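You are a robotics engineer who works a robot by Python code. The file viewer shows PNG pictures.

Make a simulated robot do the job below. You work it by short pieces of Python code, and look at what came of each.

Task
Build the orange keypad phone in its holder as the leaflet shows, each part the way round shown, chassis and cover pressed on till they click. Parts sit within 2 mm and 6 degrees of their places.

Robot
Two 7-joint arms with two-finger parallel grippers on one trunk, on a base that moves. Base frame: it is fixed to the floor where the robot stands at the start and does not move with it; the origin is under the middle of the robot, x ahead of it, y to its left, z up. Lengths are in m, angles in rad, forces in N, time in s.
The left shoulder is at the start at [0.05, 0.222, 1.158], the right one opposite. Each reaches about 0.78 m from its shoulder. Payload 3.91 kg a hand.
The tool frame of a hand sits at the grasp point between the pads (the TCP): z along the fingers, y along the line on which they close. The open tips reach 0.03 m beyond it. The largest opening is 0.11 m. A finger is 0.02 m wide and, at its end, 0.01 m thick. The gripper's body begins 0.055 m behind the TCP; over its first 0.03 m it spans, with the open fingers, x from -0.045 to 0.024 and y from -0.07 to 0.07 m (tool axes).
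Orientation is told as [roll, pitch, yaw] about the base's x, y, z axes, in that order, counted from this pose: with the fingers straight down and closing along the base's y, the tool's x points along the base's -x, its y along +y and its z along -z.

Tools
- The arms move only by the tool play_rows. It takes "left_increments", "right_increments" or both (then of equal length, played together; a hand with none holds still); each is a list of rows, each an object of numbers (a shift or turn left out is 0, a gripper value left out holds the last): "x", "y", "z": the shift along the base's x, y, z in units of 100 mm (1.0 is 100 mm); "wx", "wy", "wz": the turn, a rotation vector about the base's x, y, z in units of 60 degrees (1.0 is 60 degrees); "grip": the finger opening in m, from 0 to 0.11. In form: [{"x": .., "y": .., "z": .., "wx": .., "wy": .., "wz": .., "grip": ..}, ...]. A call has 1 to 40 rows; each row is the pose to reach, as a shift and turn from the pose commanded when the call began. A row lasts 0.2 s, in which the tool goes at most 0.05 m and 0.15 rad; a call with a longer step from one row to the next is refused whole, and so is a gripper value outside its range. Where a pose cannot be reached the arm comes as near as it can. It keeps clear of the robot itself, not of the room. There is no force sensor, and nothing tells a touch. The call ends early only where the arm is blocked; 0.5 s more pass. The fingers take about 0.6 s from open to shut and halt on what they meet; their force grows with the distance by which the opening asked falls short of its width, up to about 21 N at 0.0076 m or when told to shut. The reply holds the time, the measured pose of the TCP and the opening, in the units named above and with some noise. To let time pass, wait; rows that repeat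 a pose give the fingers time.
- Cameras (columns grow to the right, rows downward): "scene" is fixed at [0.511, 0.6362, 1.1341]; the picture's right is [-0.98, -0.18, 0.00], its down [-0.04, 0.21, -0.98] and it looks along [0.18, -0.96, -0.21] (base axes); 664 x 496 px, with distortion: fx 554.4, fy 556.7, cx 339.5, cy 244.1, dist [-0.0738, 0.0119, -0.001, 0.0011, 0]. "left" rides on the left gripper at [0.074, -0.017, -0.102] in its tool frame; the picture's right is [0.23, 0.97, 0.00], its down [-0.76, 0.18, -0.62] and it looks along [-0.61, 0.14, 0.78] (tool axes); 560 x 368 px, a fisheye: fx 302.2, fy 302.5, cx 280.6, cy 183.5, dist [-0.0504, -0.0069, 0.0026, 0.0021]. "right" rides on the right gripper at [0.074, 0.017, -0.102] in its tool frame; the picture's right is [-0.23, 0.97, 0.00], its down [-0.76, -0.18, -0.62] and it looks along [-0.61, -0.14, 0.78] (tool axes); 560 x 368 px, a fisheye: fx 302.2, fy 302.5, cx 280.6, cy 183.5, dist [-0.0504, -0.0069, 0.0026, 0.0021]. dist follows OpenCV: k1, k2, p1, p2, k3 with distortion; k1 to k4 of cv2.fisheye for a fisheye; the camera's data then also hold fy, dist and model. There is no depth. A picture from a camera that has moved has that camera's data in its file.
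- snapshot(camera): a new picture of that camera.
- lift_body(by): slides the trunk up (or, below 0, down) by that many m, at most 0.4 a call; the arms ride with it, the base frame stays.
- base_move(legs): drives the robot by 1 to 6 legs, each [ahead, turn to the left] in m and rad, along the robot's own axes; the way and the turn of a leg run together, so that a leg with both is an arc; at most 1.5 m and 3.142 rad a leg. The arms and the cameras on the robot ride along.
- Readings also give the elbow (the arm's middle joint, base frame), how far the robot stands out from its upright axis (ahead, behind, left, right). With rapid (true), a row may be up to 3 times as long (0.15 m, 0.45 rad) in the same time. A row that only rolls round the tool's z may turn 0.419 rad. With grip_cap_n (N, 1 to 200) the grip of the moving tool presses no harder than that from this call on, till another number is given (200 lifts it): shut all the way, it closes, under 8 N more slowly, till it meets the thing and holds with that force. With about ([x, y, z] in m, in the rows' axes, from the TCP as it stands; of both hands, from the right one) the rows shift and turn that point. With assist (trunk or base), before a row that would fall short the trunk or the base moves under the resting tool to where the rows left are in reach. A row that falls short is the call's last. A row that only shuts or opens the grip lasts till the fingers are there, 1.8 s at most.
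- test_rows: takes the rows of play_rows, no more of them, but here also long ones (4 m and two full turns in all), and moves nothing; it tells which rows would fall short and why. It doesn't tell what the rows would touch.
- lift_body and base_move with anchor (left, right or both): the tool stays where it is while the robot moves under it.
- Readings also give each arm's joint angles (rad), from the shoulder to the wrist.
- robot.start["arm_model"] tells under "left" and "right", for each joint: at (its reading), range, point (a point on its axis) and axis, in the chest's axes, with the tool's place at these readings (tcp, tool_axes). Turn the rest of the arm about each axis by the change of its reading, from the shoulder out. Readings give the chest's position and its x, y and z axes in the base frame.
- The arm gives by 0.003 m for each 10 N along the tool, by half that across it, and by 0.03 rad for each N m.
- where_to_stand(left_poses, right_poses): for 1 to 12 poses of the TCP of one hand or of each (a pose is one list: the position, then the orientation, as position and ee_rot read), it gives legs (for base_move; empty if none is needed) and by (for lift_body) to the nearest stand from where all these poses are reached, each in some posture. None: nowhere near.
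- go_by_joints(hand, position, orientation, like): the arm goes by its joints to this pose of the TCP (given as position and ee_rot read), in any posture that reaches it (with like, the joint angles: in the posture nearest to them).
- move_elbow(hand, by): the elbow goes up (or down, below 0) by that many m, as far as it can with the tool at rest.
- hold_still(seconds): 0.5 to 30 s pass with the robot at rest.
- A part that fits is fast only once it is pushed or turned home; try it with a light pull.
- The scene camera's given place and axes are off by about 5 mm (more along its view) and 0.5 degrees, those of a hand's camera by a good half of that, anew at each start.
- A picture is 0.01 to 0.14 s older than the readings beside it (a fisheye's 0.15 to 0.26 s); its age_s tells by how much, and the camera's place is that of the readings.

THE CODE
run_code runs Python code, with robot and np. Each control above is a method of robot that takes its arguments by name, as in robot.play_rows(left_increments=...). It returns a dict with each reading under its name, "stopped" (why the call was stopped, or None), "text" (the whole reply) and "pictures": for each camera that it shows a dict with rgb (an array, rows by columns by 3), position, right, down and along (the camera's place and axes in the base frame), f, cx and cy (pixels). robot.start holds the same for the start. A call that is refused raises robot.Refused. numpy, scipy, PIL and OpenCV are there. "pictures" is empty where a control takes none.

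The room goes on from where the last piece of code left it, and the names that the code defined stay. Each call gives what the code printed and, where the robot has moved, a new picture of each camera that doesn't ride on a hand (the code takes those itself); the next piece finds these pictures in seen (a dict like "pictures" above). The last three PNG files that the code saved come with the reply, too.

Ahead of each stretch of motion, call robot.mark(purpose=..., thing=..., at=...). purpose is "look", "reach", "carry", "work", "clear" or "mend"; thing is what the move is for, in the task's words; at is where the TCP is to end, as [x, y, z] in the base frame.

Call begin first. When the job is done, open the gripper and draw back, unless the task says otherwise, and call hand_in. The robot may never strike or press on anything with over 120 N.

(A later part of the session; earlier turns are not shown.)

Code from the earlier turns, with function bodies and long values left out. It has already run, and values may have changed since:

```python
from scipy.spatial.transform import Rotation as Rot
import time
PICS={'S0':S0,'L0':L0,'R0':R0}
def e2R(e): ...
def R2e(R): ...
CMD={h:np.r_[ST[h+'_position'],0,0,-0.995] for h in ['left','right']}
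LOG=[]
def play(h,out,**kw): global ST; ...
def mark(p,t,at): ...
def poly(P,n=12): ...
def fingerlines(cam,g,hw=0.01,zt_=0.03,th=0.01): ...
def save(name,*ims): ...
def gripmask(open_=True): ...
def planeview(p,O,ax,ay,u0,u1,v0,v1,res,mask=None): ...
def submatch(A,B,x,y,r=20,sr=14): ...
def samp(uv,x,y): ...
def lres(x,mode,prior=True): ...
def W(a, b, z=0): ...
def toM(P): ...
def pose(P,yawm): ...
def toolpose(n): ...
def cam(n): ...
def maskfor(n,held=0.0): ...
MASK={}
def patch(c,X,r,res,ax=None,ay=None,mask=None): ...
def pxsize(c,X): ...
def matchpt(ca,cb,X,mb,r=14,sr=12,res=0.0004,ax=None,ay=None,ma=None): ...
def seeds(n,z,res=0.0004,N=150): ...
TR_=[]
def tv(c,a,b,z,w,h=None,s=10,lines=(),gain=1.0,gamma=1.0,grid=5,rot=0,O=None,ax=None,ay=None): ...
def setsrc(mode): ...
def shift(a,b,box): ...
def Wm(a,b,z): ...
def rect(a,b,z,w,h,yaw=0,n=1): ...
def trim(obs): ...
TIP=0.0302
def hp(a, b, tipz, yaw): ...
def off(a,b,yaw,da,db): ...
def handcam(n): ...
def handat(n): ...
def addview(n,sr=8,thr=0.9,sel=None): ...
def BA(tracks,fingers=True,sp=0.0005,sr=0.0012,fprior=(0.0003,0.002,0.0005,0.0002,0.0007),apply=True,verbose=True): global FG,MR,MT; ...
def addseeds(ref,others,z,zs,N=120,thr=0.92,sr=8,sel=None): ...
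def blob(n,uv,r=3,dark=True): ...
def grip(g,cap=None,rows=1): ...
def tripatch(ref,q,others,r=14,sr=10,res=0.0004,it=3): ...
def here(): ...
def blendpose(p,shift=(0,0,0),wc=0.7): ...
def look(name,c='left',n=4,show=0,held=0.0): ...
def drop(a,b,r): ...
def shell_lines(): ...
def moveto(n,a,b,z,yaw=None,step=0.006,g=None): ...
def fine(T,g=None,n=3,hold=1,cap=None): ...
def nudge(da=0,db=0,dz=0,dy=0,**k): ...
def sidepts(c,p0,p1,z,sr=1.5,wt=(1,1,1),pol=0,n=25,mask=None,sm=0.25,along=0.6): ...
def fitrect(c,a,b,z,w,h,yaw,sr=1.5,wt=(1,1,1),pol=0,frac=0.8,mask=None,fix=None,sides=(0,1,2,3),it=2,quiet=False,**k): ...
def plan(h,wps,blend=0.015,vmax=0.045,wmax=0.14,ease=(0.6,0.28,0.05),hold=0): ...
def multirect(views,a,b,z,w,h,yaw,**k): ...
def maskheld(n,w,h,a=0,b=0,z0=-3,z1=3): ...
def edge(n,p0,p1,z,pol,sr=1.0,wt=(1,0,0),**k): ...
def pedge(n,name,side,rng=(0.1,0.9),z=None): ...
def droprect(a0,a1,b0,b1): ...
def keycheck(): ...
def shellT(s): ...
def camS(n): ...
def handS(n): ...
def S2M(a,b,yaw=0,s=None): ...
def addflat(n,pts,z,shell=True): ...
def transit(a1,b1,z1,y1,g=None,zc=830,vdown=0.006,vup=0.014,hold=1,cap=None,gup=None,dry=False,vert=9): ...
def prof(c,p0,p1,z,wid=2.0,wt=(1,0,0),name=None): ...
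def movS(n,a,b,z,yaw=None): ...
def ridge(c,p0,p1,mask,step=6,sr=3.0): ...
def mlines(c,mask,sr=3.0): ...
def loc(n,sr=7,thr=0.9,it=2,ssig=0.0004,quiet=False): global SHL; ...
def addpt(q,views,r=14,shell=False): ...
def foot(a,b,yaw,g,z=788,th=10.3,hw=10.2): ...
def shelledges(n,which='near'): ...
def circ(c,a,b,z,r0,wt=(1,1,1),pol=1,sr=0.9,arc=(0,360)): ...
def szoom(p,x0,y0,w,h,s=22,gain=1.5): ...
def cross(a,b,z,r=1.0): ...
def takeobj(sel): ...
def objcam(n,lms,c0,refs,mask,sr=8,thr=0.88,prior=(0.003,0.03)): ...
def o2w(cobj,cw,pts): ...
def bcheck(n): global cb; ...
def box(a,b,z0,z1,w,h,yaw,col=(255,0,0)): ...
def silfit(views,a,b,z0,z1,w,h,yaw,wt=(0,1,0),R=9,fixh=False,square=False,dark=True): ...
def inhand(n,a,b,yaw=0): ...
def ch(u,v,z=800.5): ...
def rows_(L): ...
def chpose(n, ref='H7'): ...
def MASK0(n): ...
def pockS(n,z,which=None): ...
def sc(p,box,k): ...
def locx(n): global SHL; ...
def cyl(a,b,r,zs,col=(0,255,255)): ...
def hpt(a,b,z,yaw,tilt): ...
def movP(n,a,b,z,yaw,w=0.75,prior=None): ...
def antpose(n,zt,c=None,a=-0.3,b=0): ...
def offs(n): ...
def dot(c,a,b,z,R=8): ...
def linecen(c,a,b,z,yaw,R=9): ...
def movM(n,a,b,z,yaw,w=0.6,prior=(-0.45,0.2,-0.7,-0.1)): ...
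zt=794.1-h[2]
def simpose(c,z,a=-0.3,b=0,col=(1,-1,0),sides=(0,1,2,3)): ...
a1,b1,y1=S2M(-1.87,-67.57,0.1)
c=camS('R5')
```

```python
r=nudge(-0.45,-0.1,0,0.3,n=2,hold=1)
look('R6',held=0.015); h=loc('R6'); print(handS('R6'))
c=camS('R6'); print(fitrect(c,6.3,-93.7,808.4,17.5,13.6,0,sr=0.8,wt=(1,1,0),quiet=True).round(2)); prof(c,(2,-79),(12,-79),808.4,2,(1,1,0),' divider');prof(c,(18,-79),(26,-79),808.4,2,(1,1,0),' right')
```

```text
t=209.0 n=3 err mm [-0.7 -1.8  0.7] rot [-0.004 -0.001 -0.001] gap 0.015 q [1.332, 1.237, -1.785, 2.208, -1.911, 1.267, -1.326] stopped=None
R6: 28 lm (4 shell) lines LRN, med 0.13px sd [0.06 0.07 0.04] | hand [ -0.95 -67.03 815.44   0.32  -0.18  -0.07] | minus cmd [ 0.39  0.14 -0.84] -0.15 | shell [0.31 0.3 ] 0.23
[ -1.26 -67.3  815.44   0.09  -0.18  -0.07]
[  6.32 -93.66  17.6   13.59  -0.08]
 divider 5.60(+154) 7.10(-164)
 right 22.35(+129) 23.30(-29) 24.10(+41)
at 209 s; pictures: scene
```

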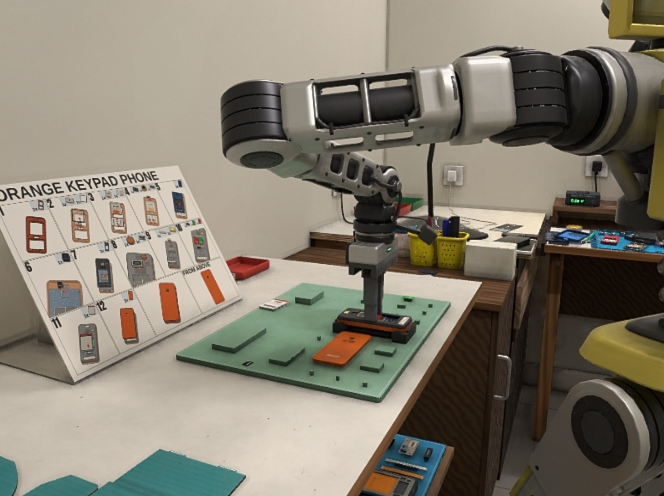

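```python
L_=[l for l in LOG if l['h']=='left']
for p,q in zip(L_[:-1],L_[1:]):
    d=(toM(q['cmd'][:3])-toM(p['cmd'][:3]))*1000
    if np.linalg.norm(d)<1.6:
        dq=np.array(q['r']['left_joint angles'])-np.array(p['r']['left_joint angles'])
        e0=(toM(np.array(p['r']['left_position']))-toM(p['cmd'][:3]))*1000; e1=(toM(np.array(q['r']['left_position']))-toM(q['cmd'][:3]))*1000
        print(f"t={q['r']['t']:6.1f} dt={q['r']['t']-p['r']['t']:.1f} dcmd",d.round(2),'dq',(dq*1000).round().astype(int),'err',e0.round(1),'->',e1.round(1))
```

```text
t=  15.4 dt=0.8 dcmd [0. 0. 0.] dq [0 2 0 2 0 0 0] err [-0.2  0.4 -0.6] -> [-0.2  0.4 -0.6]
t=  22.5 dt=0.7 dcmd [-0.   -0.55 -0.4 ] dq [0 0 1 1 0 2 0] err [ 0.   0.9 -0.3] -> [0.  1.4 0.1]
t=  23.1 dt=0.6 dcmd [0. 0. 0.] dq [-2  0 -1  2 -3  2  5] err [0.  1.4 0.1] -> [-0.3  1.2  0.1]
t=  30.5 dt=1.6 dcmd [0. 0. 0.] dq [-2  3  0  2  0 -2  2] err [ 1.  -0.1  2.4] -> [1.3 1.4 2.1]
t=  35.5 dt=0.5 dcmd [-0.05  0.3  -0.6 ] dq [ 0  2  0 -4  0  0 -3] err [ 0.3 -0.1 -0.1] -> [-0.4 -0.2  0.3]
t=  36.1 dt=0.6 dcmd [0. 0. 0.] dq [0 0 0 0 0 0 0] err [-0.4 -0.2  0.3] -> [-0.4 -0.1  0.3]
t=  39.4 dt=1.0 dcmd [0. 0. 0.] dq [ 0  0  0  0 -2  0  0] err [-0.2  1.7  1. ] -> [-0.2  1.6  1. ]
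t=  43.5 dt=0.5 dcmd [ 0.5   0.05 -0.2 ] dq [ 0 -4  0 -1  0  2  0] err [-0.3  1.1 -0.5] -> [-1.2  1.2 -0.7]
t=  44.1 dt=0.6 dcmd [0. 0. 0.] dq [2 0 0 0 0 0 0] err [-1.2  1.2 -0.7] -> [-1.2  1.4 -0.6]
t=  47.2 dt=0.6 dcmd [ 0.   0.  -0.6] dq [-4 -2  0  0  0 -2  0] err [-0.2  0.2 -0.4] -> [0.5 0.2 0.8]
t=  48.4 dt=1.2 dcmd [0. 0. 0.] dq [ 0  0  0  0  0 -1  0] err [0.5 0.2 0.8] -> [0.5 0.2 0.8]
t=  54.9 dt=0.7 dcmd [ 0.15 -0.8   0.  ] dq [-2 -2  0  0 -3  1  3] err [-0.5  1.6 -0.1] -> [-0.5  2.3 -0.1]
t=  55.6 dt=0.7 dcmd [ 0.  -0.3  0.5] dq [ 0 -2  0  5  0  0  4] err [-0.5  2.3 -0.1] -> [-0.4 -0.8 -0.8]
t=  56.3 dt=0.7 dcmd [ 0.5  0.6 -0.2] dq [ 0  0  0 -2  0  0  0] err [-0.4 -0.8 -0.8] -> [-0.9 -1.3 -0.5]
t=  58.0 dt=1.7 dcmd [-0.15  1.    0.  ] dq [ 0  0  1 -3  3 -1 -5] err [-0.9 -1.3 -0.5] -> [-0.1 -0.6 -0.7]
t=  58.7 dt=0.7 dcmd [-0.65  0.1   0.1 ] dq [ 0  2  0 -2  0 -2 -2] err [-0.1 -0.6 -0.7] -> [ 0.5 -0.4 -0.9]
t=  59.4 dt=0.7 dcmd [-0.5 -0.1  0. ] dq [ 24   2 -34   0  -1 -12   3] err [ 0.5 -0.4 -0.9] -> [-0.8  0.9  0.2]
t=  60.1 dt=0.7 dcmd [ 0.9 -1.   0.2] dq [ 0 -4  0  2 -2  0  4] err [-0.8  0.9  0.2] -> [-0.7  0.8 -0.1]
t=  60.9 dt=0.8 dcmd [0. 0. 0.] dq [0 0 0 0 0 0 0] err [-0.7  0.8 -0.1] -> [-0.6  0.7 -0.1]
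t=  62.9 dt=2.0 dcmd [ 0.   0.  -0.6] dq [-2 -2  1  0 -2  1  2] err [-0.6  0.7 -0.1] -> [-0.5  0.6  0.4]
t=  70.7 dt=1.2 dcmd [0. 0. 0.] dq [ 0  2  0  0  0  0 -2] err [ 0.9 -0.3  0.2] -> [ 0.8 -0.2  0.2]
t=  71.9 dt=1.2 dcmd [ 0.   0.  -0.5] dq [ 0 -2  2  0  0 -2  0] err [ 0.8 -0.2  0.2] -> [ 1.  -0.3  0.3]
t=  72.5 dt=0.6 dcmd [0. 0. 0.] dq [0 0 0 0 0 0 0] err [ 1.  -0.3  0.3] -> [ 0.9 -0.3  0.3]
t=  78.4 dt=1.3 dcmd [ 0.1 -0.7  0.1] dq [-4 -4 -1  0 -2 -1  1] err [-0.7  1.   0.6] -> [ 0.7  1.1 -0.8]
t=  79.1 dt=0.7 dcmd [-0.1   0.85  0.  ] dq [ 0  2  1 -1  2 -2 -3] err [ 0.7  1.1 -0.8] -> [-0.1  1.  -0.8]
t=  79.8 dt=0.7 dcmd [0. 0. 0.] dq [ 0  0  0  0 -2  2  0] err [-0.1  1.  -0.8] -> [-0.1  1.1 -0.8]
t=  91.6 dt=0.8 dcmd [0. 0. 0.] dq [ 1 -2  2 -4  2  2 -4] err [-0.1  0.4 -0. ] -> [ 0.6  1.4 -0.5]
t=  96.4 dt=0.6 dcmd [0. 0. 0.] dq [ 0  0  0  0  0 -2  0] err [ 0.5 -0.2 -1.2] -> [ 0.5 -0.2 -1.3]
t= 100.7 dt=0.7 dcmd [ 1.25  0.35 -0.4 ] dq [ 2 -7  0 -2  0  0  5] err [-0.3  0.7 -0.1] -> [-0.6  0.4  0.5]
t= 101.9 dt=1.2 dcmd [0. 0. 0.] dq [0 0 0 0 0 0 0] err [-0.6  0.4  0.5] -> [-0.4  0.4  0.5]
t= 107.2 dt=1.1 dcmd [0. 0. 0.] dq [ 0  5  1  0  0 -8 -7] err [ 0.2 -0.  -0.6] -> [-0.6  1.9  0.1]
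t= 112.9 dt=0.8 dcmd [0. 0. 0.] dq [ 0  0  0  0  0 -2  0] err [-0.1  0.8 -0.3] -> [-0.3  0.9 -0.4]
t= 118.8 dt=0.5 dcmd [-0.   0.4  0.2] dq [0 0 0 0 0 0 0] err [ 0.3  1.  -0.4] -> [ 0.2  0.6 -0.5]
t= 120.0 dt=1.2 dcmd [0. 0. 0.] dq [0 0 0 0 2 0 0] err [ 0.2  0.6 -0.5] -> [ 0.2  0.7 -0.5]
t= 126.0 dt=1.3 dcmd [0. 0. 0.] dq [0 0 0 0 0 0 0] err [-0.5  0.2 -0.6] -> [-0.4  0.2 -0.6]
t= 131.4 dt=0.8 dcmd [0. 0. 0.] dq [0 0 0 0 0 0 0] err [ 0.6  0.9 -0.1] -> [ 0.6  0.9 -0.1]
t= 138.2 dt=1.4 dcmd [0. 0. 0.] dq [0 0 0 0 0 0 0] err [ 0.3  0.4 -0.8] -> [ 0.3  0.5 -0.8]
t= 145.1 dt=1.1 dcmd [ 0.2   0.25 -1.4 ] dq [-3 -2  0 -2 -4 -2  2] err [ 0.2  1.4 -1.1] -> [-0.5  0.9 -0.1]
t= 145.9 dt=0.8 dcmd [0. 0. 0.] dq [-2  0 -1 -2 -1 -2  0] err [-0.5  0.9 -0.1] -> [-0.5 -1.5  0.1]
t= 150.3 dt=4.4 dcmd [ 0.   0.  -0.5] dq [ 4  3 14  7 12 11 -6] err [-0.5 -1.5  0.1] -> [ 1.3 -0.7  5.3]
t= 156.5 dt=0.8 dcmd [0. 0. 0.] dq [-3  0  0  0 -2 -2  9] err [-0.1  0.8  0.3] -> [ 1.   1.1 -0.9]
t= 160.8 dt=0.7 dcmd [-0.5  0.4 -0.3] dq [0 0 0 0 0 1 2] err [-0.2  0.3 -0.8] -> [ 0.3 -0.2 -0.5]
t= 161.7 dt=0.9 dcmd [-0.35  0.15 -0.15] dq [-1  5  0  2 -1 -3 -5] err [ 0.3 -0.2 -0.5] -> [-0.7 -0.3 -0.4]
t= 167.8 dt=0.8 dcmd [0. 0. 0.] dq [0 0 0 0 0 0 0] err [ 0.2 -0.3 -0.4] -> [ 0.2 -0.3 -0.6]
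t= 170.7 dt=0.9 dcmd [0. 0. 0.] dq [0 0 0 0 0 0 0] err [-0.9  0.4 -0.1] -> [-0.9  0.4 -0.1]
t= 174.7 dt=0.9 dcmd [ 0.   0.  -0.6] dq [-3  0 -1 -1 -2 -2 -2] err [-0.5  0.8  0.7] -> [-0.9  0.7 -1.2]
t= 175.3 dt=0.6 dcmd [0. 0. 0.] dq [0 0 0 0 0 0 0] err [-0.9  0.7 -1.2] -> [-0.9  0.7 -1.2]
t= 180.9 dt=0.6 dcmd [0. 0. 0.] dq [0 0 0 1 0 0 0] err [-0.2  0.5  0.3] -> [-0.2  0.5  0.4]
t= 185.1 dt=1.2 dcmd [0. 0. 0.] dq [0 0 0 0 0 0 0] err [ 0.1 -0.  -0.3] -> [ 0.1  0.1 -0.3]
t= 189.3 dt=0.8 dcmd [0. 0. 0.] dq [-2  0  0  0  0  0  0] err [-0.9 -0.8 -0.6] -> [-1.  -0.9 -0.7]
t= 194.5 dt=1.2 dcmd [0. 0. 0.] dq [0 0 0 0 0 0 0] err [-0.1  1.2 -0.1] -> [-0.   1.2 -0.1]
t= 199.7 dt=0.8 dcmd [0. 0. 0.] dq [-1  4  2  4 -3 -3 -3] err [0.2 0.5 0.5] -> [0.1 0.5 0.6]
t= 204.5 dt=1.4 dcmd [0. 0. 0.] dq [0 0 0 0 0 0 0] err [ 0.5  1.  -0.8] -> [ 0.6  0.9 -0.8]
t= 209.0 dt=0.7 dcmd [-0.45 -0.1   0.  ] dq [0 0 0 0 0 0 7] err [ 1.5 -0.5  0.7] -> [ 1.9 -0.3  0.7]
at 209 s; pictures: none, as the robot has not moved
```

```python
r=nudge(0.05,-0.1,0,0,n=1,hold=2)
look('R7',held=0.015); h=loc('R7'); print(handS('R7'))
c=camS('R7'); print(fitrect(c,6.3,-93.7,808.4,17.5,13.6,0,sr=0.8,wt=(1,1,0),quiet=True).round(2)); prof(c,(2,-79),(12,-79),808.4,2,(1,1,0),' divider')
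```

```text
t=209.7 n=3 err mm [-0.7 -1.8  0.7] rot [-0.004 -0.001 -0.001] gap 0.015 q [1.332, 1.237, -1.785, 2.208, -1.911, 1.267, -1.326] stopped=None
R7: 28 lm (4 shell) lines LRN, med 0.14px sd [0.06 0.07 0.04] | hand [ -0.96 -67.05 815.41   0.31  -0.18  -0.07] | minus cmd [ 0.33  0.22 -0.87] -0.16 | shell [0.32 0.3 ] 0.22
[ -1.28 -67.32 815.41   0.09  -0.18  -0.07]
[  6.32 -93.67  17.6   13.59  -0.25]
 divider 5.60(+153) 7.05(-163)
at 210 s; pictures: scene
```

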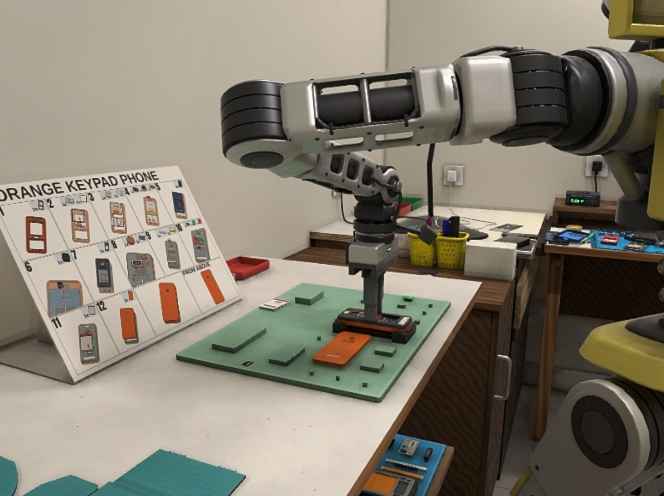

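```python
r=nudge(-0.3,-0.05,0,0,n=1,hold=1)
look('R8',held=0.015); h=loc('R8'); print(handS('R8'))
c=camS('R8'); print(fitrect(c,6.3,-93.7,808.4,17.5,13.6,0,sr=0.8,wt=(1,1,0),quiet=True).round(2)); prof(c,(2,-79),(12,-79),808.4,2,(1,1,0),' divider')
```

```text
t=210.2 n=2 err mm [1.5 0.1 0.2] rot [-0.005 -0.002 -0.001] gap 0.015 q [1.332, 1.241, -1.785, 2.211, -1.913, 1.267, -1.325] stopped=None
R8: 29 lm (4 shell) lines LRN, med 0.14px sd [0.06 0.07 0.04] | hand [ -0.97 -67.06 815.44   0.31  -0.18  -0.08] | minus cmd [ 0.62  0.26 -0.84] -0.16 | shell [0.31 0.29] 0.22
[ -1.29 -67.32 815.44   0.09  -0.18  -0.08]
[  6.32 -93.67  17.61  13.59  -0.2 ]
 divider 5.55(+153) 7.05(-166)
at 210 s; pictures: scene
```

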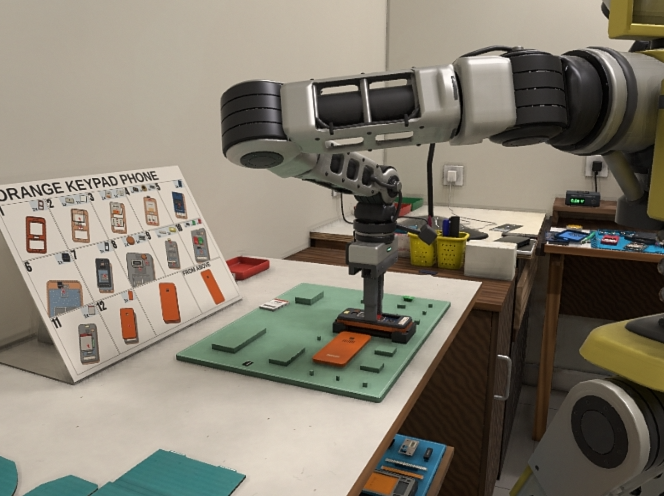

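```python
time.sleep(0.5)
look('R9',held=0.015); h=loc('R9'); print(handS('R9'), PICS['R9'].get('age_s'), PICS['R9']['st']['t'])
```

```text
R9: 29 lm (4 shell) lines LRN, med 0.14px sd [0.06 0.07 0.04] | hand [ -0.97 -67.06 815.44   0.31  -0.18  -0.08] | minus cmd [ 0.62  0.26 -0.84] -0.16 | shell [0.31 0.28] 0.21
[ -1.29 -67.32 815.44   0.1   -0.18  -0.08] 0.191 210.2
at 210 s; pictures: none, as the robot has not moved
```

```python
r=robot.hold_still(seconds=0.5); ST=r; print(r['t'],r['left_joint angles'])
look('R9',held=0.015); h=loc('R9'); print(handS('R9'))
c=camS('R9'); print(fitrect(c,6.3,-93.7,808.4,17.5,13.6,0,sr=0.8,wt=(1,1,0),quiet=True).round(2))
```

```text
210.7 [1.33, 1.241, -1.785, 2.211, -1.913, 1.267, -1.325]
R9: 28 lm (4 shell) lines LRN, med 0.14px sd [0.06 0.07 0.04] | hand [ -1.94 -67.43 815.37   0.32  -0.17  -0.05] | minus cmd [-0.35 -0.11 -0.91] -0.15 | shell [0.3  0.34] 0.23
[ -2.25 -67.73 815.37   0.09  -0.17  -0.05]
[  6.31 -93.68  17.55  13.6   -0.23]
at 211 s; pictures: scene
```

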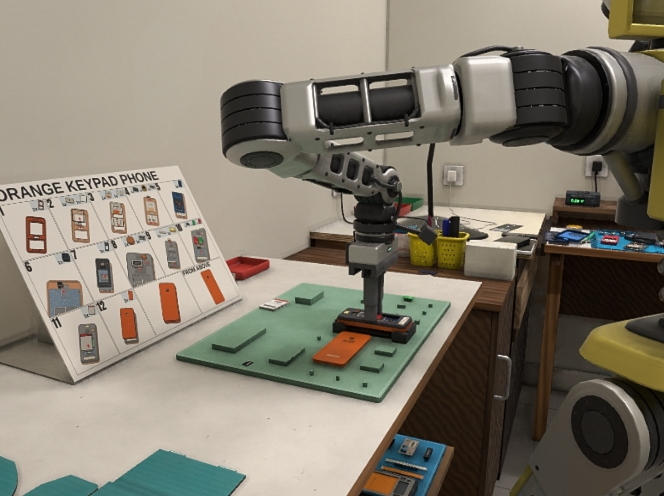

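```python
am=robot.start['arm_model']['left']; print(type(am), am if not isinstance(am,dict) else {k:(v if k!='joints' else v[:2]) for k,v in am.items()})
print([k for k in ST.keys()])
print({k:ST[k] for k in ST if 'chest' in k})
```

```text
<class 'dict'> {'at': [1.83434, 0.33161, -1.50063, 1.54113, -1.32348, 1.73102, -1.90328], 'range': [[-1.15192, 2.96706], [-0.40143, 2.56563], [-2.56563, 2.56563], [0.03491, 2.51327], [-2.86234, 2.86234], [-2.00713, 2.00713], [-3.00197, 3.00197]], 'point': [[0.05, 0.1578, 0.0], [0.05, 0.2222, 0.0], [0.1315, 0.2513, 0.022], [0.3276, 0.3003, 0.0764], [0.3753, 0.2214, 0.0959], [0.4385, 0.0386, 0.1271], [0.4385, 0.0386, 0.0721]], 'axis': [[0.0, -1.0, 0.0], [-0.2606, 0.0, 0.9655], [-0.9128, -0.3256, -0.2464], [0.282, -0.0663, -0.9571], [-0.3223, 0.9331, -0.1595], [0.9452, 0.3265, 0.0], [0.0, 0.0, 1.0]], 'slides': [False, False, False, False, False, False, False], 'tcp': [0.4385, 0.0386, -0.0629], 'tool_axes': [[-1.0, -0.0001, 0.0], [-0.0001, 1.0, 0.0], [0.0, 0.0, -1.0]]}
['stopped', 'text', 't', 'left_position', 'left_ee_rot', 'left_finger_gap', 'left_joint angles', 'left_elbow', 'right_position', 'right_ee_rot', 'right_finger_gap', 'right_joint angles', 'right_elbow', 'trunk travel left (down, up)', 'robot x, y, heading', 'stands out', 'chest position', 'chest axes', 'pictures']
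{'chest position': [0.2117, -0.1165, 1.1594], 'chest axes': [[0.5456, -0.838, 0.0], [0.838, 0.5456, 0.0], [0.0, 0.0, 1.0]]}
at 211 s; pictures: none, as the robot has not moved
```

```python
def fk(q):
    Rm=np.eye(3); t=np.zeros(3)
    for p,ax,q0,qi in zip(am['point'],am['axis'],am['at'],q):
        p=np.array(p); Ri=Rot.from_rotvec(np.array(ax)/np.linalg.norm(ax)*(qi-q0)).as_matrix()
        t=t+Rm@(p-Ri@p); Rm=Rm@Ri
    C=np.array(ST['chest axes']).T; P=np.array(ST['chest position'])+C@(Rm@np.array(am['tcp'])+t); R=C@Rm@np.array(am['tool_axes']).T
    return P,R
q=np.array(ST['left_joint angles']); P0,R0=fk(q); print(P0,ST['left_position'])
for i in range(7):
    dq=np.zeros(7); dq[i]=0.002; P,R=fk(q+dq); d=(toM(P+R@[0,0,TIP])-toM(P0+R0@[0,0,TIP]))*1000; print(i+1,d.round(2))
qs=np.array([l['r']['left_joint angles'] for l in L_]); 
for i in range(7):
    v=np.unique(qs[:,i]); dd=np.diff(v); print(i+1,np.bincount((dd[dd<0.0105]*1000).round().astype(int)))
```

```text
[ 0.61398639 -0.2342071   0.84621227] [0.616, -0.2338, 0.8466]
1 [0.48 0.49 0.54]
2 [-0.56  0.41  0.02]
3 [0.57 0.34 0.48]
4 [ 0.08 -0.71  0.17]
5 [-0.1  -0.41 -0.  ]
6 [-0.43  0.1  -0.  ]
7 [0. 0. 0.]
1 [ 0  8 27  5  4  7  1  4  1  2  2]
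2 [ 0  4 23  3  2  7  1  3  2  1  1]
3 [ 0 11 22  5  7  3  4  5  1  1  2]
4 [ 0  7 16  4  6  6  1  4  2  6  2]
5 [ 0  6 21  7  6  6  2  3  1  1  2]
6 [ 0 10 28  4  4  2  2  4  0  2]
7 [ 0  5 13  7  8  6  0  5  0  5]
at 211 s; pictures: none, as the robot has not moved
```

```python
def jstep(dq,hold=2,g=None):
    q=np.array(ST['left_joint angles']); P0,R0=fk(q); P,R=fk(q+np.array(dq))
    T=CMD['left'].copy(); e=np.array(R2e(R@R0.T@e2R(T[3:]))); e[2]+=2*np.pi*np.round((T[5]-e[2])/(2*np.pi)); T[:3]+=P-P0; T[3:]=e
    return fine(T,n=1,hold=hold,g=g)
r=jstep([0,0,0,0,0,-0.0024,0])
look('R10',held=0.015); h=loc('R10'); print(handS('R10'))
c=camS('R10'); print(fitrect(c,6.3,-93.7,808.4,17.5,13.6,0,sr=0.8,wt=(1,1,0),quiet=True).round(2))
```

```text
t=211.5 n=3 err mm [ 1.  -0.1  0. ] rot [-0.002 -0.003 -0.001] gap 0.015 q [1.332, 1.237, -1.784, 2.208, -1.911, 1.267, -1.326] stopped=None
R10: 29 lm (4 shell) lines LRN, med 0.15px sd [0.06 0.08 0.04] | hand [ -1.29 -67.13 815.42   0.32  -0.14  -0.05] | minus cmd [-0.14  0.3  -0.86] -0.15 | shell [0.25 0.29] 0.27
[ -1.54 -67.39 815.42   0.05  -0.14  -0.05]
[  6.32 -93.67  17.58  13.57  -0.22]
at 212 s; pictures: scene
```

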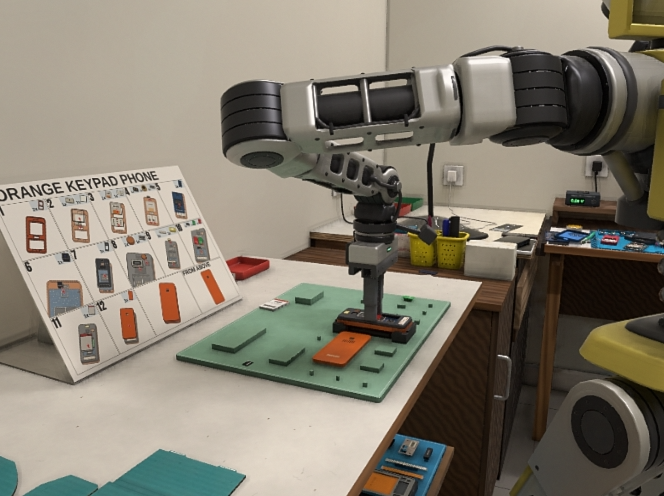

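```python
mark('clear','red SIM',CMD['left'])
r=grip(0.019,rows=3)
look('R11'); h=loc('R11'); print(handS('R11'))
c=camS('R11'); simpose(c,808.2,-2.0,-67.7)
save('a.png',tv(c,2,-70,808.2,40,44,s=20,gamma=0.6,gain=1.4,lines=[(rect(-2.02,-67.67,808.4,15.8,25.8,0),(0,255,255))]),tv(c,2,-70,808.2,40,44,s=20,gamma=0.6,gain=1.4))
```

```text
t=212.9 n=3 err mm [1.  0.1 0. ] rot [-0.002 -0.003 -0.001] gap 0.0181 q [1.33, 1.237, -1.784, 2.208, -1.911, 1.267, -1.326] stopped=None
R11: 29 lm (4 shell) lines LRN, med 0.12px sd [0.06 0.07 0.04] | hand [ -1.14 -67.07 815.46   0.31  -0.2   -0.09] | minus cmd [ 0.01  0.36 -0.82] -0.16 | shell [0.28 0.29] 0.27
[ -1.42 -67.33 815.46   0.04  -0.2   -0.09]
rect [ -2.71 -67.48  14.88  25.04  -1.11] z 808.2 n [25 25 23 25] mad 0.06
line [ -2.81 -71.06  -3.  ]
at 213 s; pictures: scene, a.png
```

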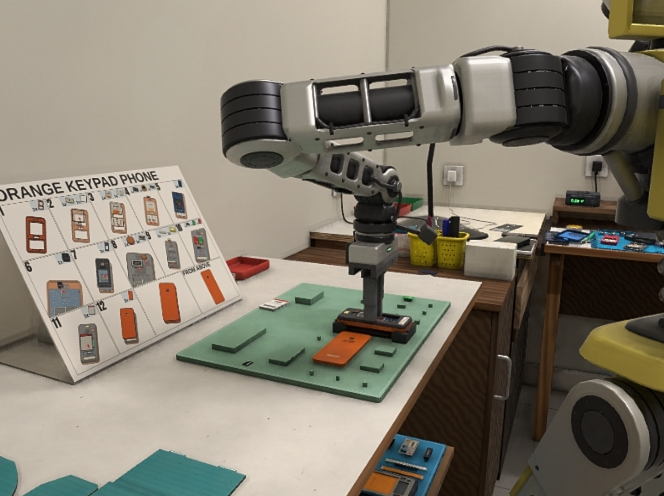

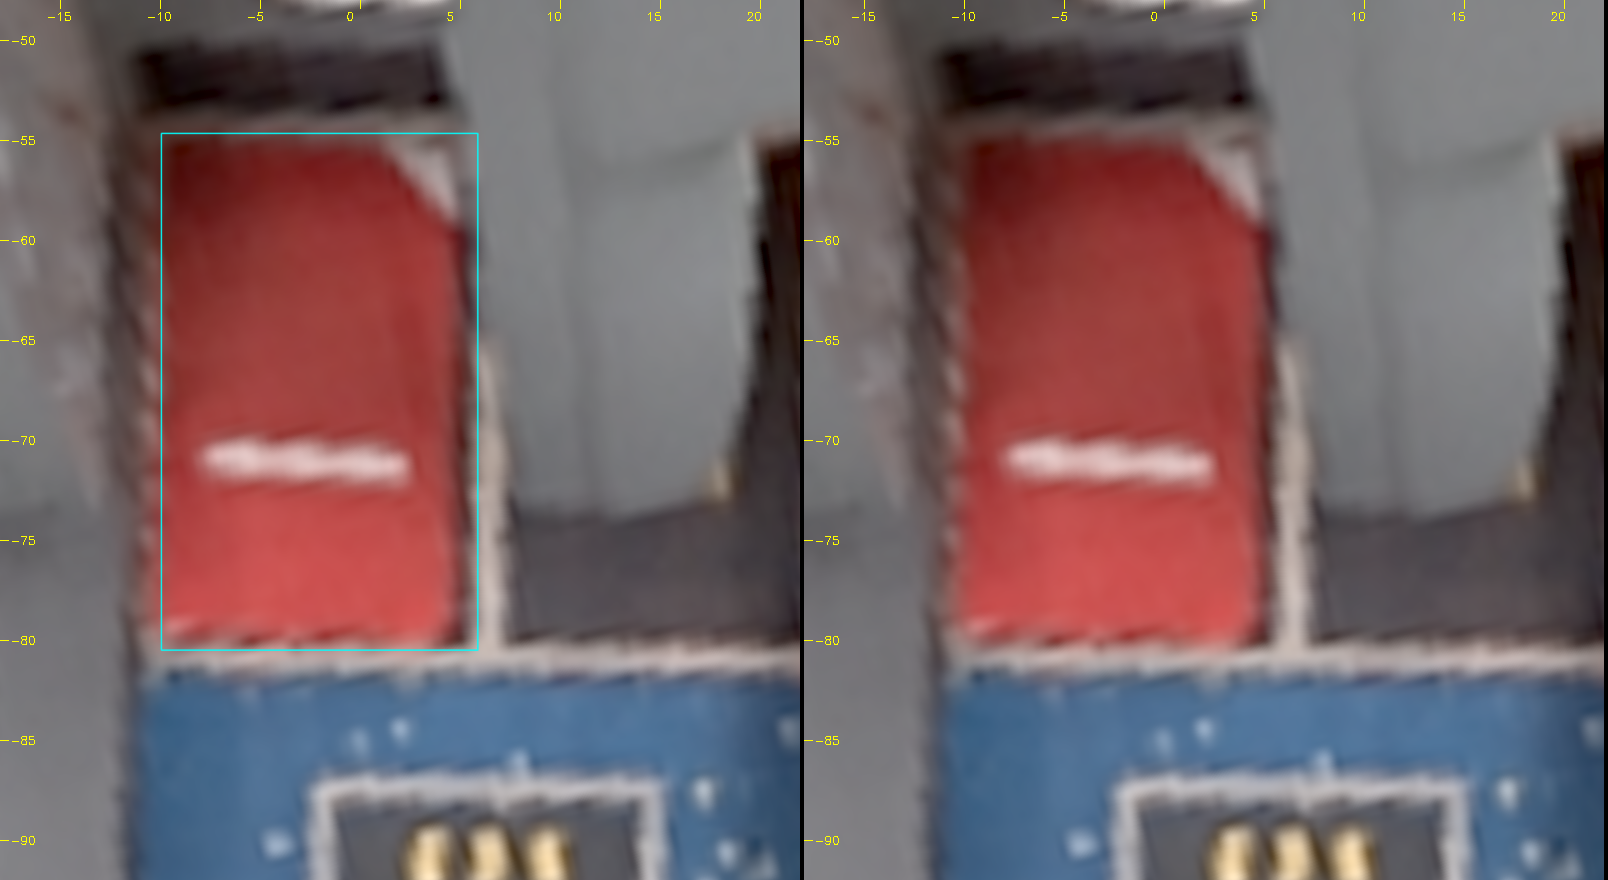

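```python
a,b,z,y=here(); hS=handS('R11'); da=1.6-hS[0]; db=-68.0-hS[1]; print(a,b,z,y,da,db)
A=a+da+0.3; B=b+db
mark('mend','red SIM',hp(A+1.5,B,809.6,y))
L=[(a+da*0.6,b+db*0.6,z+0.5,y,0.008),(A,B,z+0.5,y,0.0),(A,B,z+0.3,y,0.0),(A,B,z,y,0.0),(A,B,z-0.5,y,0.0)]
r=play('left',rows_(L),grip_cap_n=10)
look('R12'); h=loc('R12'); print(handS('R12'))
save('a.png',tv(camS('R12'),2,-70,814,50,50,s=16,gamma=0.6,gain=1.4))
```

```text
-1.146441489889673 -67.42511730369246 816.280429241022 0.46871429565099715 3.02 -0.6700000000000017
t=214.0 n=5 err mm [ 0.2 -0.5 -1.2] rot [ 0.004 -0.001 -0.003] gap 0.0 q [1.332, 1.222, -1.782, 2.199, -1.904, 1.276, -1.319] stopped=None
R12: 27 lm (4 shell) lines RN, med 0.12px sd [0.07 0.08 0.05] | hand [  1.71 -67.99 815.45   0.34   0.14   0.02] | minus cmd [-0.46  0.11 -0.33] -0.13 | shell [0.18 0.25] 0.25
[  1.52 -68.22 815.45   0.09   0.14   0.02]
at 214 s; pictures: scene, a.png
```

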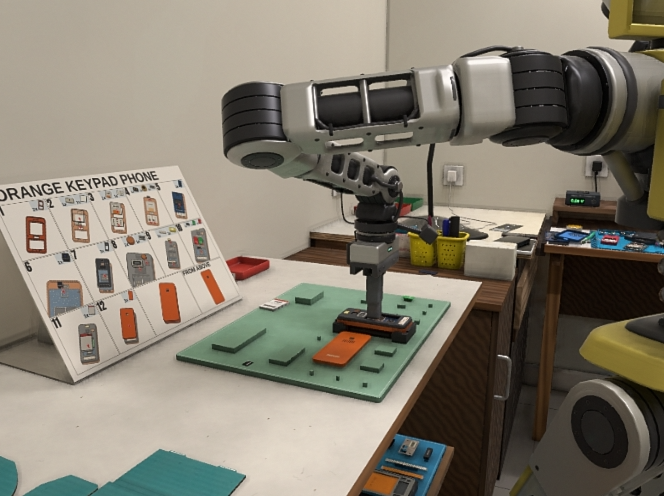

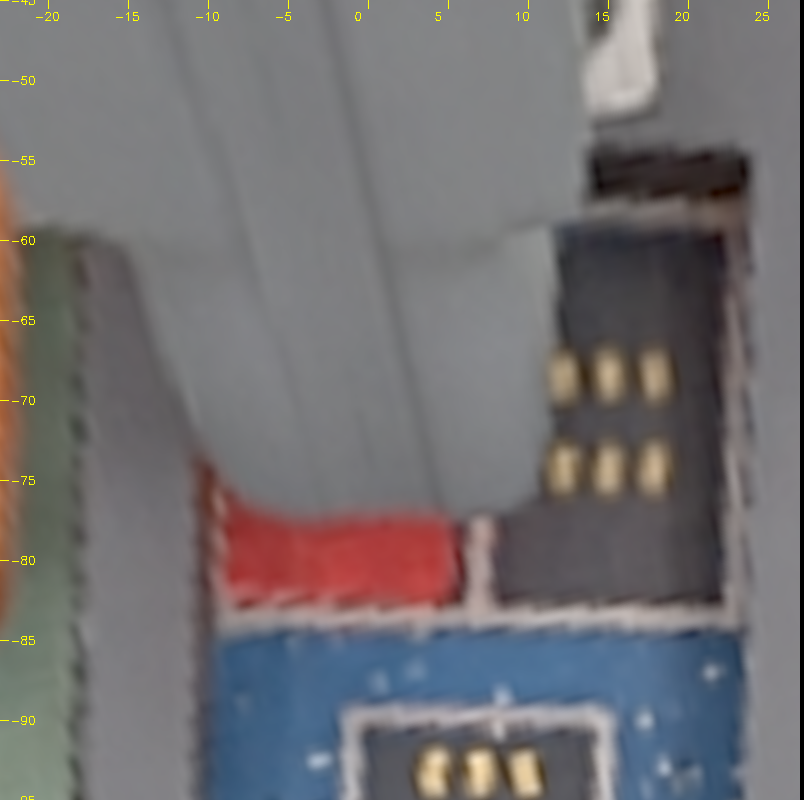

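```python
a,b,z,y=here(); a+=0.15
L=[(a,b,813,y,0),(a,b,811,y,0),(a,b,810.15,y,0),(a,b,810.1,y,0),(a+0.9,b,810.1,y,0),(a+1.8,b,810.1,y,0),(a+1.8,b,810.1,y,0),(a+1.8,b,810.1,y,0)]
r=play('left',rows_(L))
look('R13'); h=loc('R13'); print(handS('R13'))
for n in ['R11','R12','R13']: prof(camS(n),(-13,-78.5),(9,-78.5),808.2,1.5,(1,-1,0),n+' red'); prof(camS(n),(-13,-78.5),(9,-78.5),808.2,1.5,(1,1,1),n+' lum')
save('a.png',np.vstack([tv(camS(n),0,-78,808.2,30,12,s=36,gamma=0.6,gain=1.4) for n in ['R11','R13']]))
```

```text
t=215.7 n=8 err mm [ 0.8 -0.7  0.3] rot [ 0.004 -0.001 -0.003] gap 0.0 q [1.319, 1.208, -1.785, 2.183, -1.915, 1.265, -1.318] stopped=None
R13: 27 lm (4 shell) lines RN, med 0.21px sd [0.06 0.08 0.05] | hand [  2.76 -67.83 809.68   0.29   0.29   0.06] | minus cmd [-1.36  0.27 -0.42] -0.18 | shell [0.47 0.26] 0.00
[  2.29 -68.09 809.68   0.29   0.29   0.06]
R11 red -10.25(+44) 4.50(-53)
R11 lum -12.15(-63) 4.50(-102) 5.95(+221) 7.05(-244)
R12 red -10.35(+34) 4.55(-44) 7.05(-10)
R12 lum -12.05(-81) -11.05(+127) -10.05(-49) 4.85(-79) 5.70(+239) 7.05(-193)
R13 red -9.80(+34) 5.20(-49)
R13 lum -12.30(-89) -10.65(+67) -9.75(-57) 5.15(-89) 6.05(+222) 7.50(-154)
at 216 s; pictures: scene, a.png
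```

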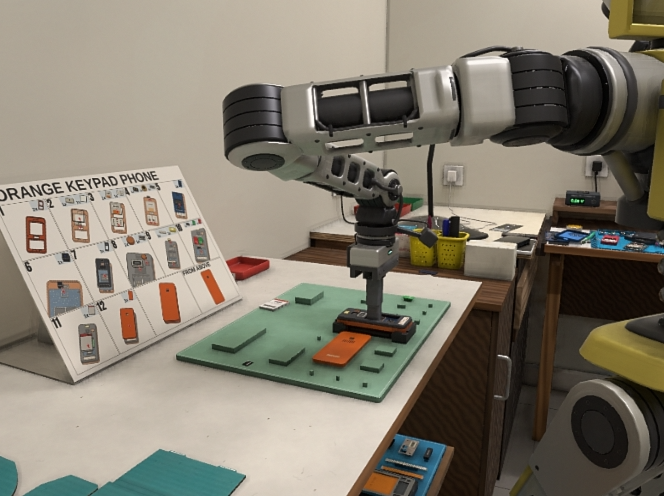

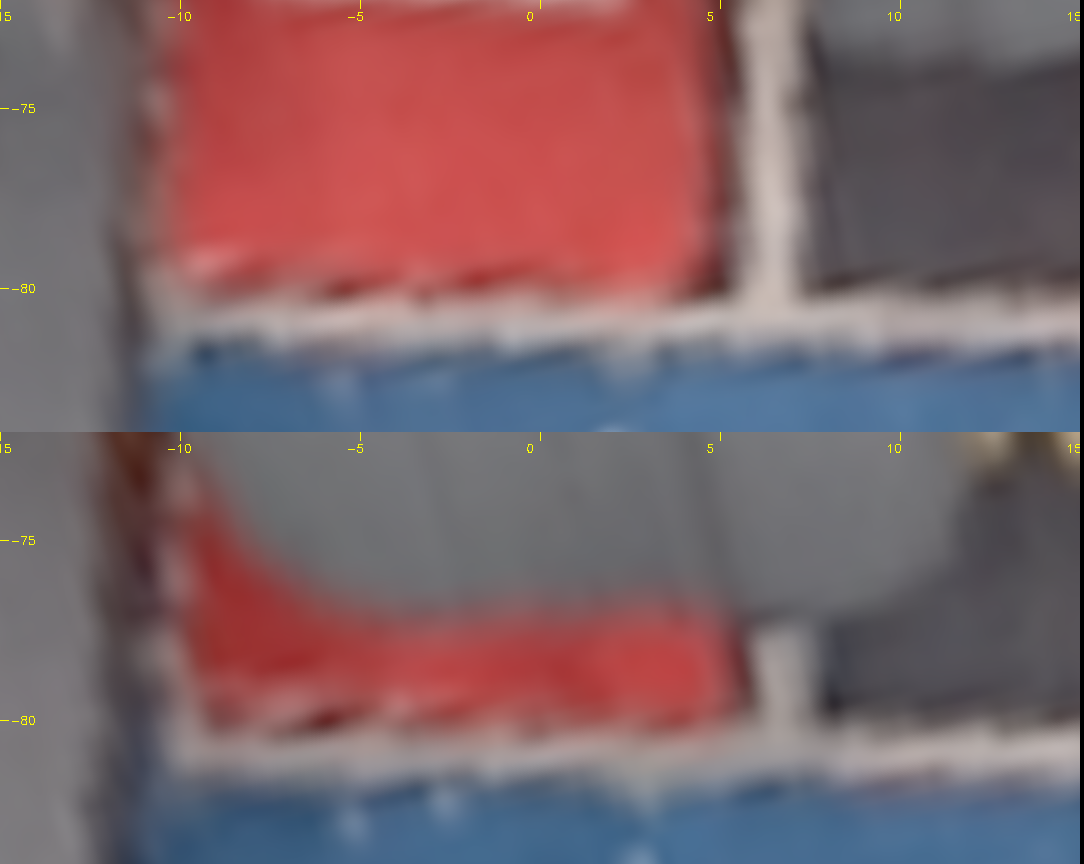

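```python
a,b,z,y=here()
mark('clear','red SIM',hp(a-3,b,820,y))
L=[(a-0.5,b,813,y,0),(a-0.7,b,817,y,0),(a-1.5,b,820,y,0.010),(a-3,b,821,y,0.021),(a-3,b,821,y,0.021),(a-3,b,821,y,0.021)]
r=play('left',rows_(L))
look('R14'); h=loc('R14'); print(handS('R14'))
c=camS('R14'); simpose(c,808.2,-2.4,-67.7); print(fitrect(c,6.3,-93.7,808.4,17.5,13.6,0,sr=0.8,wt=(1,1,0),quiet=True).round(2))
for n in ['R11','R14']: prof(camS(n),(-13,-77),(9,-77),808.2,3,(1,-1,0),n+' red'); prof(camS(n),(-13,-77),(9,-77),808.2,3,(1,1,1),n+' lum')
save('a.png',*[tv(camS(n),0,-70,808.2,30,40,s=24,gamma=0.6,gain=1.4) for n in ['R11','R14']])
```

```text
t=217.0 n=6 err mm [ 0.5  0.4 -1.2] rot [ 0.002 -0.    -0.003] gap 0.0212 q [1.335, 1.234, -1.772, 2.21, -1.894, 1.286, -1.326] stopped=None
R14: 29 lm (4 shell) lines LRN, med 0.24px sd [0.07 0.08 0.04] | hand [  0.59 -67.86 820.32   0.31   0.12   0.06] | minus cmd [-0.53  0.24 -0.68] -0.16 | shell [-0.42  0.18] -0.26
[  1.02 -68.06 820.32   0.57   0.12   0.06]
rect [ -2.24 -68.04  14.83  24.96  -0.04] z 808.2 n [25 25 25 25] mad 0.07
line [ -2.12 -71.6   -0.06]
[  6.35 -93.73  17.6   13.6    0.41]
R11 red -10.30(+43) 4.65(-50)
R11 lum -10.70(+45) 4.55(-98) 5.85(+245) 7.05(-228)
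R14 red -9.60(+40) 5.10(-48)
R14 lum -12.20(-70) -10.95(+159) -9.95(-95) 4.60(-48) 5.65(+174) 6.95(-244)
at 217 s; pictures: scene, a.png
```

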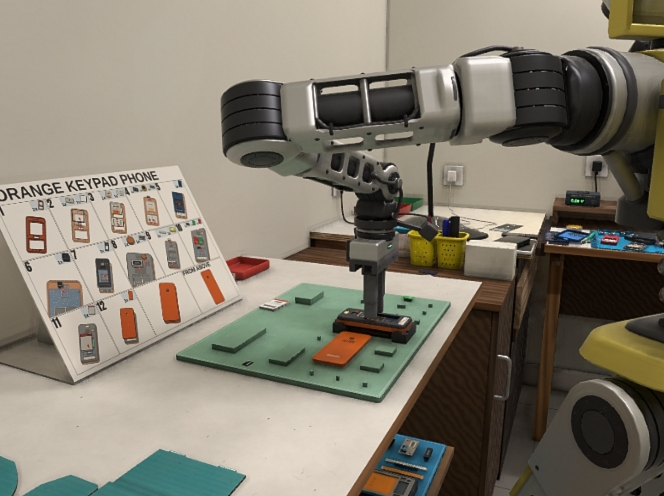

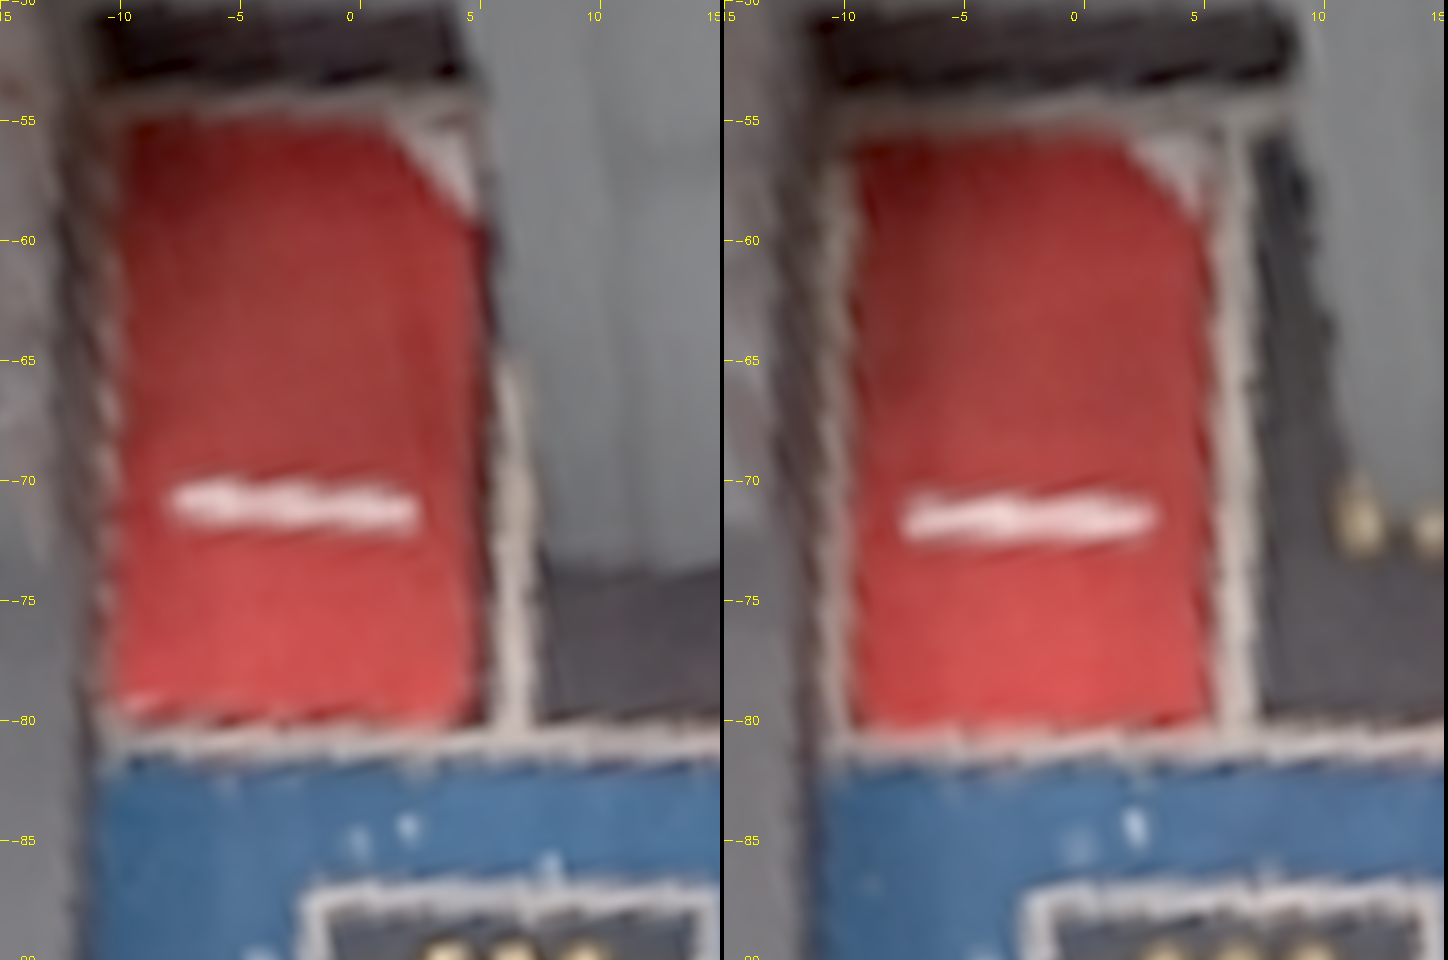

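```python
for t in TR_:
    if t.get('shell') and not t.get('gone'):
        p=toM(t['X'])*1000
        if p[0]<7.5 and -81<p[1]<-54: t['gone']=True
# fresh shell landmarks that stay visible: antenna trace, memory socket corners
MASK['R14']=maskfor('R14',0)
print([(toM(t['X'])*1000).round(1).tolist() for t in TR_ if t.get('shell') and not t.get('gone')])
GS=(191.5,-71.55,-8.0)
a0,b0=off(*GS,0.3,0)
mark('reach','green SIM',hp(a0,b0,794.0,-8))
r=transit(a0+0.45,b0-0.2,802.5,-8,g=0.0195,zc=828,hold=2)
look('G1'); h=locx('G1')
x=fitrect(cam('G1'),GS[0],GS[1],794.1,15,25,GS[2],sr=1.2,wt=(1,-0.5,0.5)); print(inhand('G1',x[0],x[1],x[4]))
l=linecen(cam('G1'),191,-75.3,794.1,-8); print(l)
save('a.png',tv(cam('G1'),191,-72,794.1,46,46,s=18,gamma=0.8,lines=[(rect(GS[0],GS[1],794.1,15,25,GS[2]),(255,0,0))]))
```

```text
[[12.3, -88.9, 807.8], [4.8, -90.0, 807.9], [20.3, -78.0, 808.1], [18.8, -64.6, 807.3], [11.3, -71.3, 807.9], [10.6, -64.2, 807.5], [-4.6, -84.5, 808.0], [-8.7, -115.1, 814.0], [1.3, -116.4, 814.0], [11.3, -118.8, 814.0], [21.3, -120.1, 814.0]]
t=219.5 n=12 err mm [ 1.8 -0.2 -0.5] rot [-0.004 -0.002  0.001] gap 0.0194 q [1.367, 0.574, -1.742, 1.618, -1.765, 1.299, -1.419] stopped=None
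G1: 7 lm (2 shell) lines RN, med 0.25px sd [0.13 0.09 0.22] | hand [191.8  -71.83 801.82  -8.16  -0.07  -0.13] | minus cmd [-0.45 -0.04 -0.68] -0.16 | shell [-0.42  0.18] -0.26
rect [191.71 -72.12  15.19  25.1  -11.26] z 794.1 n [23 19 23 22] mad 0.2
[-0.05 -0.3  -3.1 ]
[190.25115775 -75.34538635  -7.78513619]
at 220 s; pictures: scene, a.png
```

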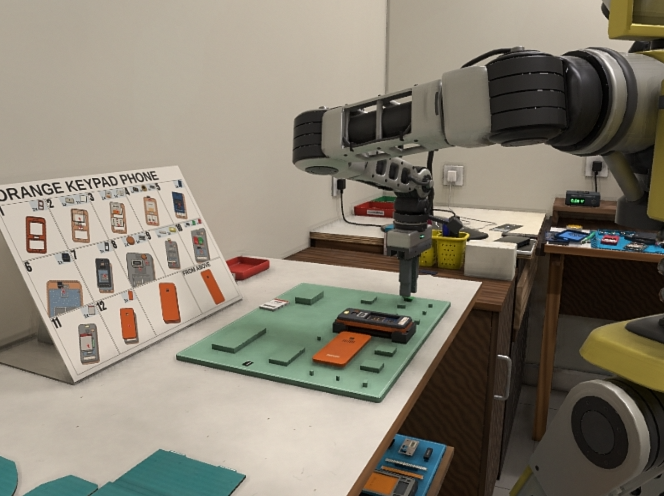

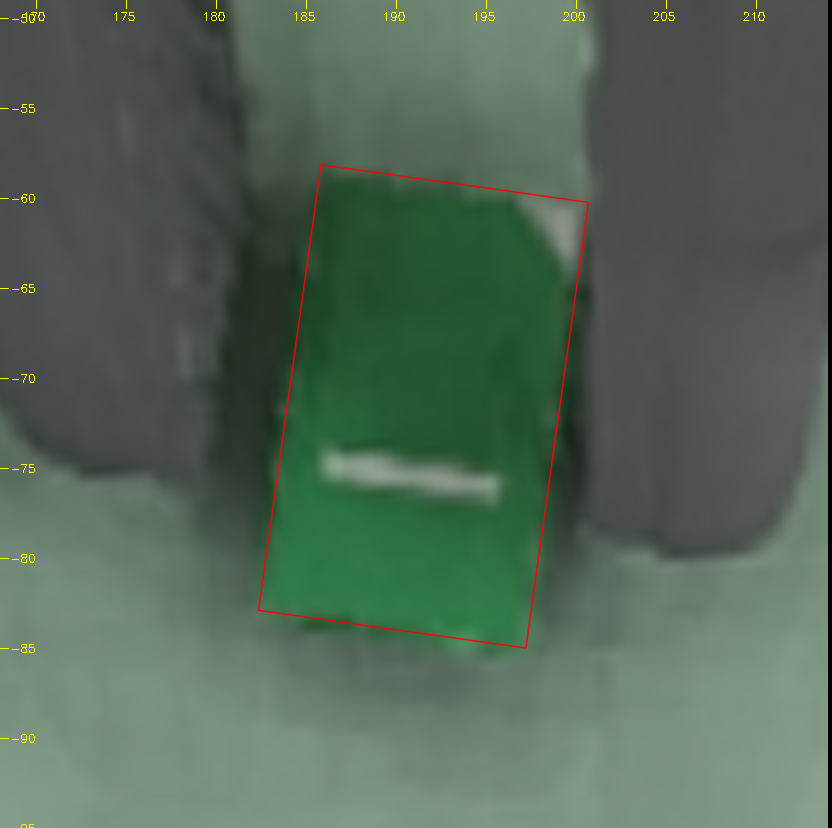

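```python
a0,b0=off(191.4,-71.75,-8,0.35,0)
r=fine(movM('G1',a0,b0,793.5,-8.0),n=4,hold=2)
look('G2'); h=locx('G2'); zt=794.05-h[2]; print(zt)
def gline(c,z,a,b):
    im=tv(c,a,b,z,18,18,s=10,grid=0).astype(float); yy,xx=np.mgrid[:180,:180]; A=xx/10-9+a; B=b+9-yy/10
    L=im[...,2]; m=(np.abs(A-a)<6.3)&(np.abs(B-b)<2.5); bg=np.percentile(L[m],30)
    colmax=np.maximum.reduce([np.roll((L*m).max(0),k) for k in range(-15,16)]); w=((L-bg)>0.5*(colmax[None]-bg))*m*1.0
    w2=np.clip(L-bg-0.3*(colmax[None]-bg),0,None)*m*(np.abs(A-a)<4); cols=w2.sum(0)>0; cb=(w2*B).sum(0)[cols]/w2.sum(0)[cols]; k=np.polyfit(A[0][cols],cb,1)
    ca=(w*A).sum()/w.sum(); return np.array([ca,np.polyval(k,ca),np.degrees(np.arctan(k[0]))]).round(2)
print(gline(handcam('G2'),zt,-0.3,-3.7), 'red before/after',gline(handcam('R2'),0.5,-0.3,-3.7),gline(handcam('R3'),0.5,-0.3,-3.7))
save('a.png',tv(handcam('G2'),0,0,zt,40,40,s=18,gamma=0.8,lines=[(rect(-0.3,0,zt,15,25,0),(255,0,0))]))
```

```text
t=220.8 n=6 err mm [ 1.7 -0.3  0.6] rot [-0.004 -0.002 -0.001] gap 0.0194 q [1.353, 0.567, -1.749, 1.604, -1.773, 1.285, -1.422] stopped=None
G2: 2 lm (1 shell) lines RN, med 0.48px sd [0.16 0.09 0.26] | hand [191.97 -71.61 793.97  -8.14  -0.08  -0.1 ] | minus cmd [-0.23  0.29 -0.22] -0.26 | shell [-0.42  0.18] -0.26
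0.07999999999992724
[-0.57 -3.96  0.11] red before/after [-0.18 -3.8   0.16] [-0.35 -3.19  3.93]
at 221 s; pictures: scene, a.png
```

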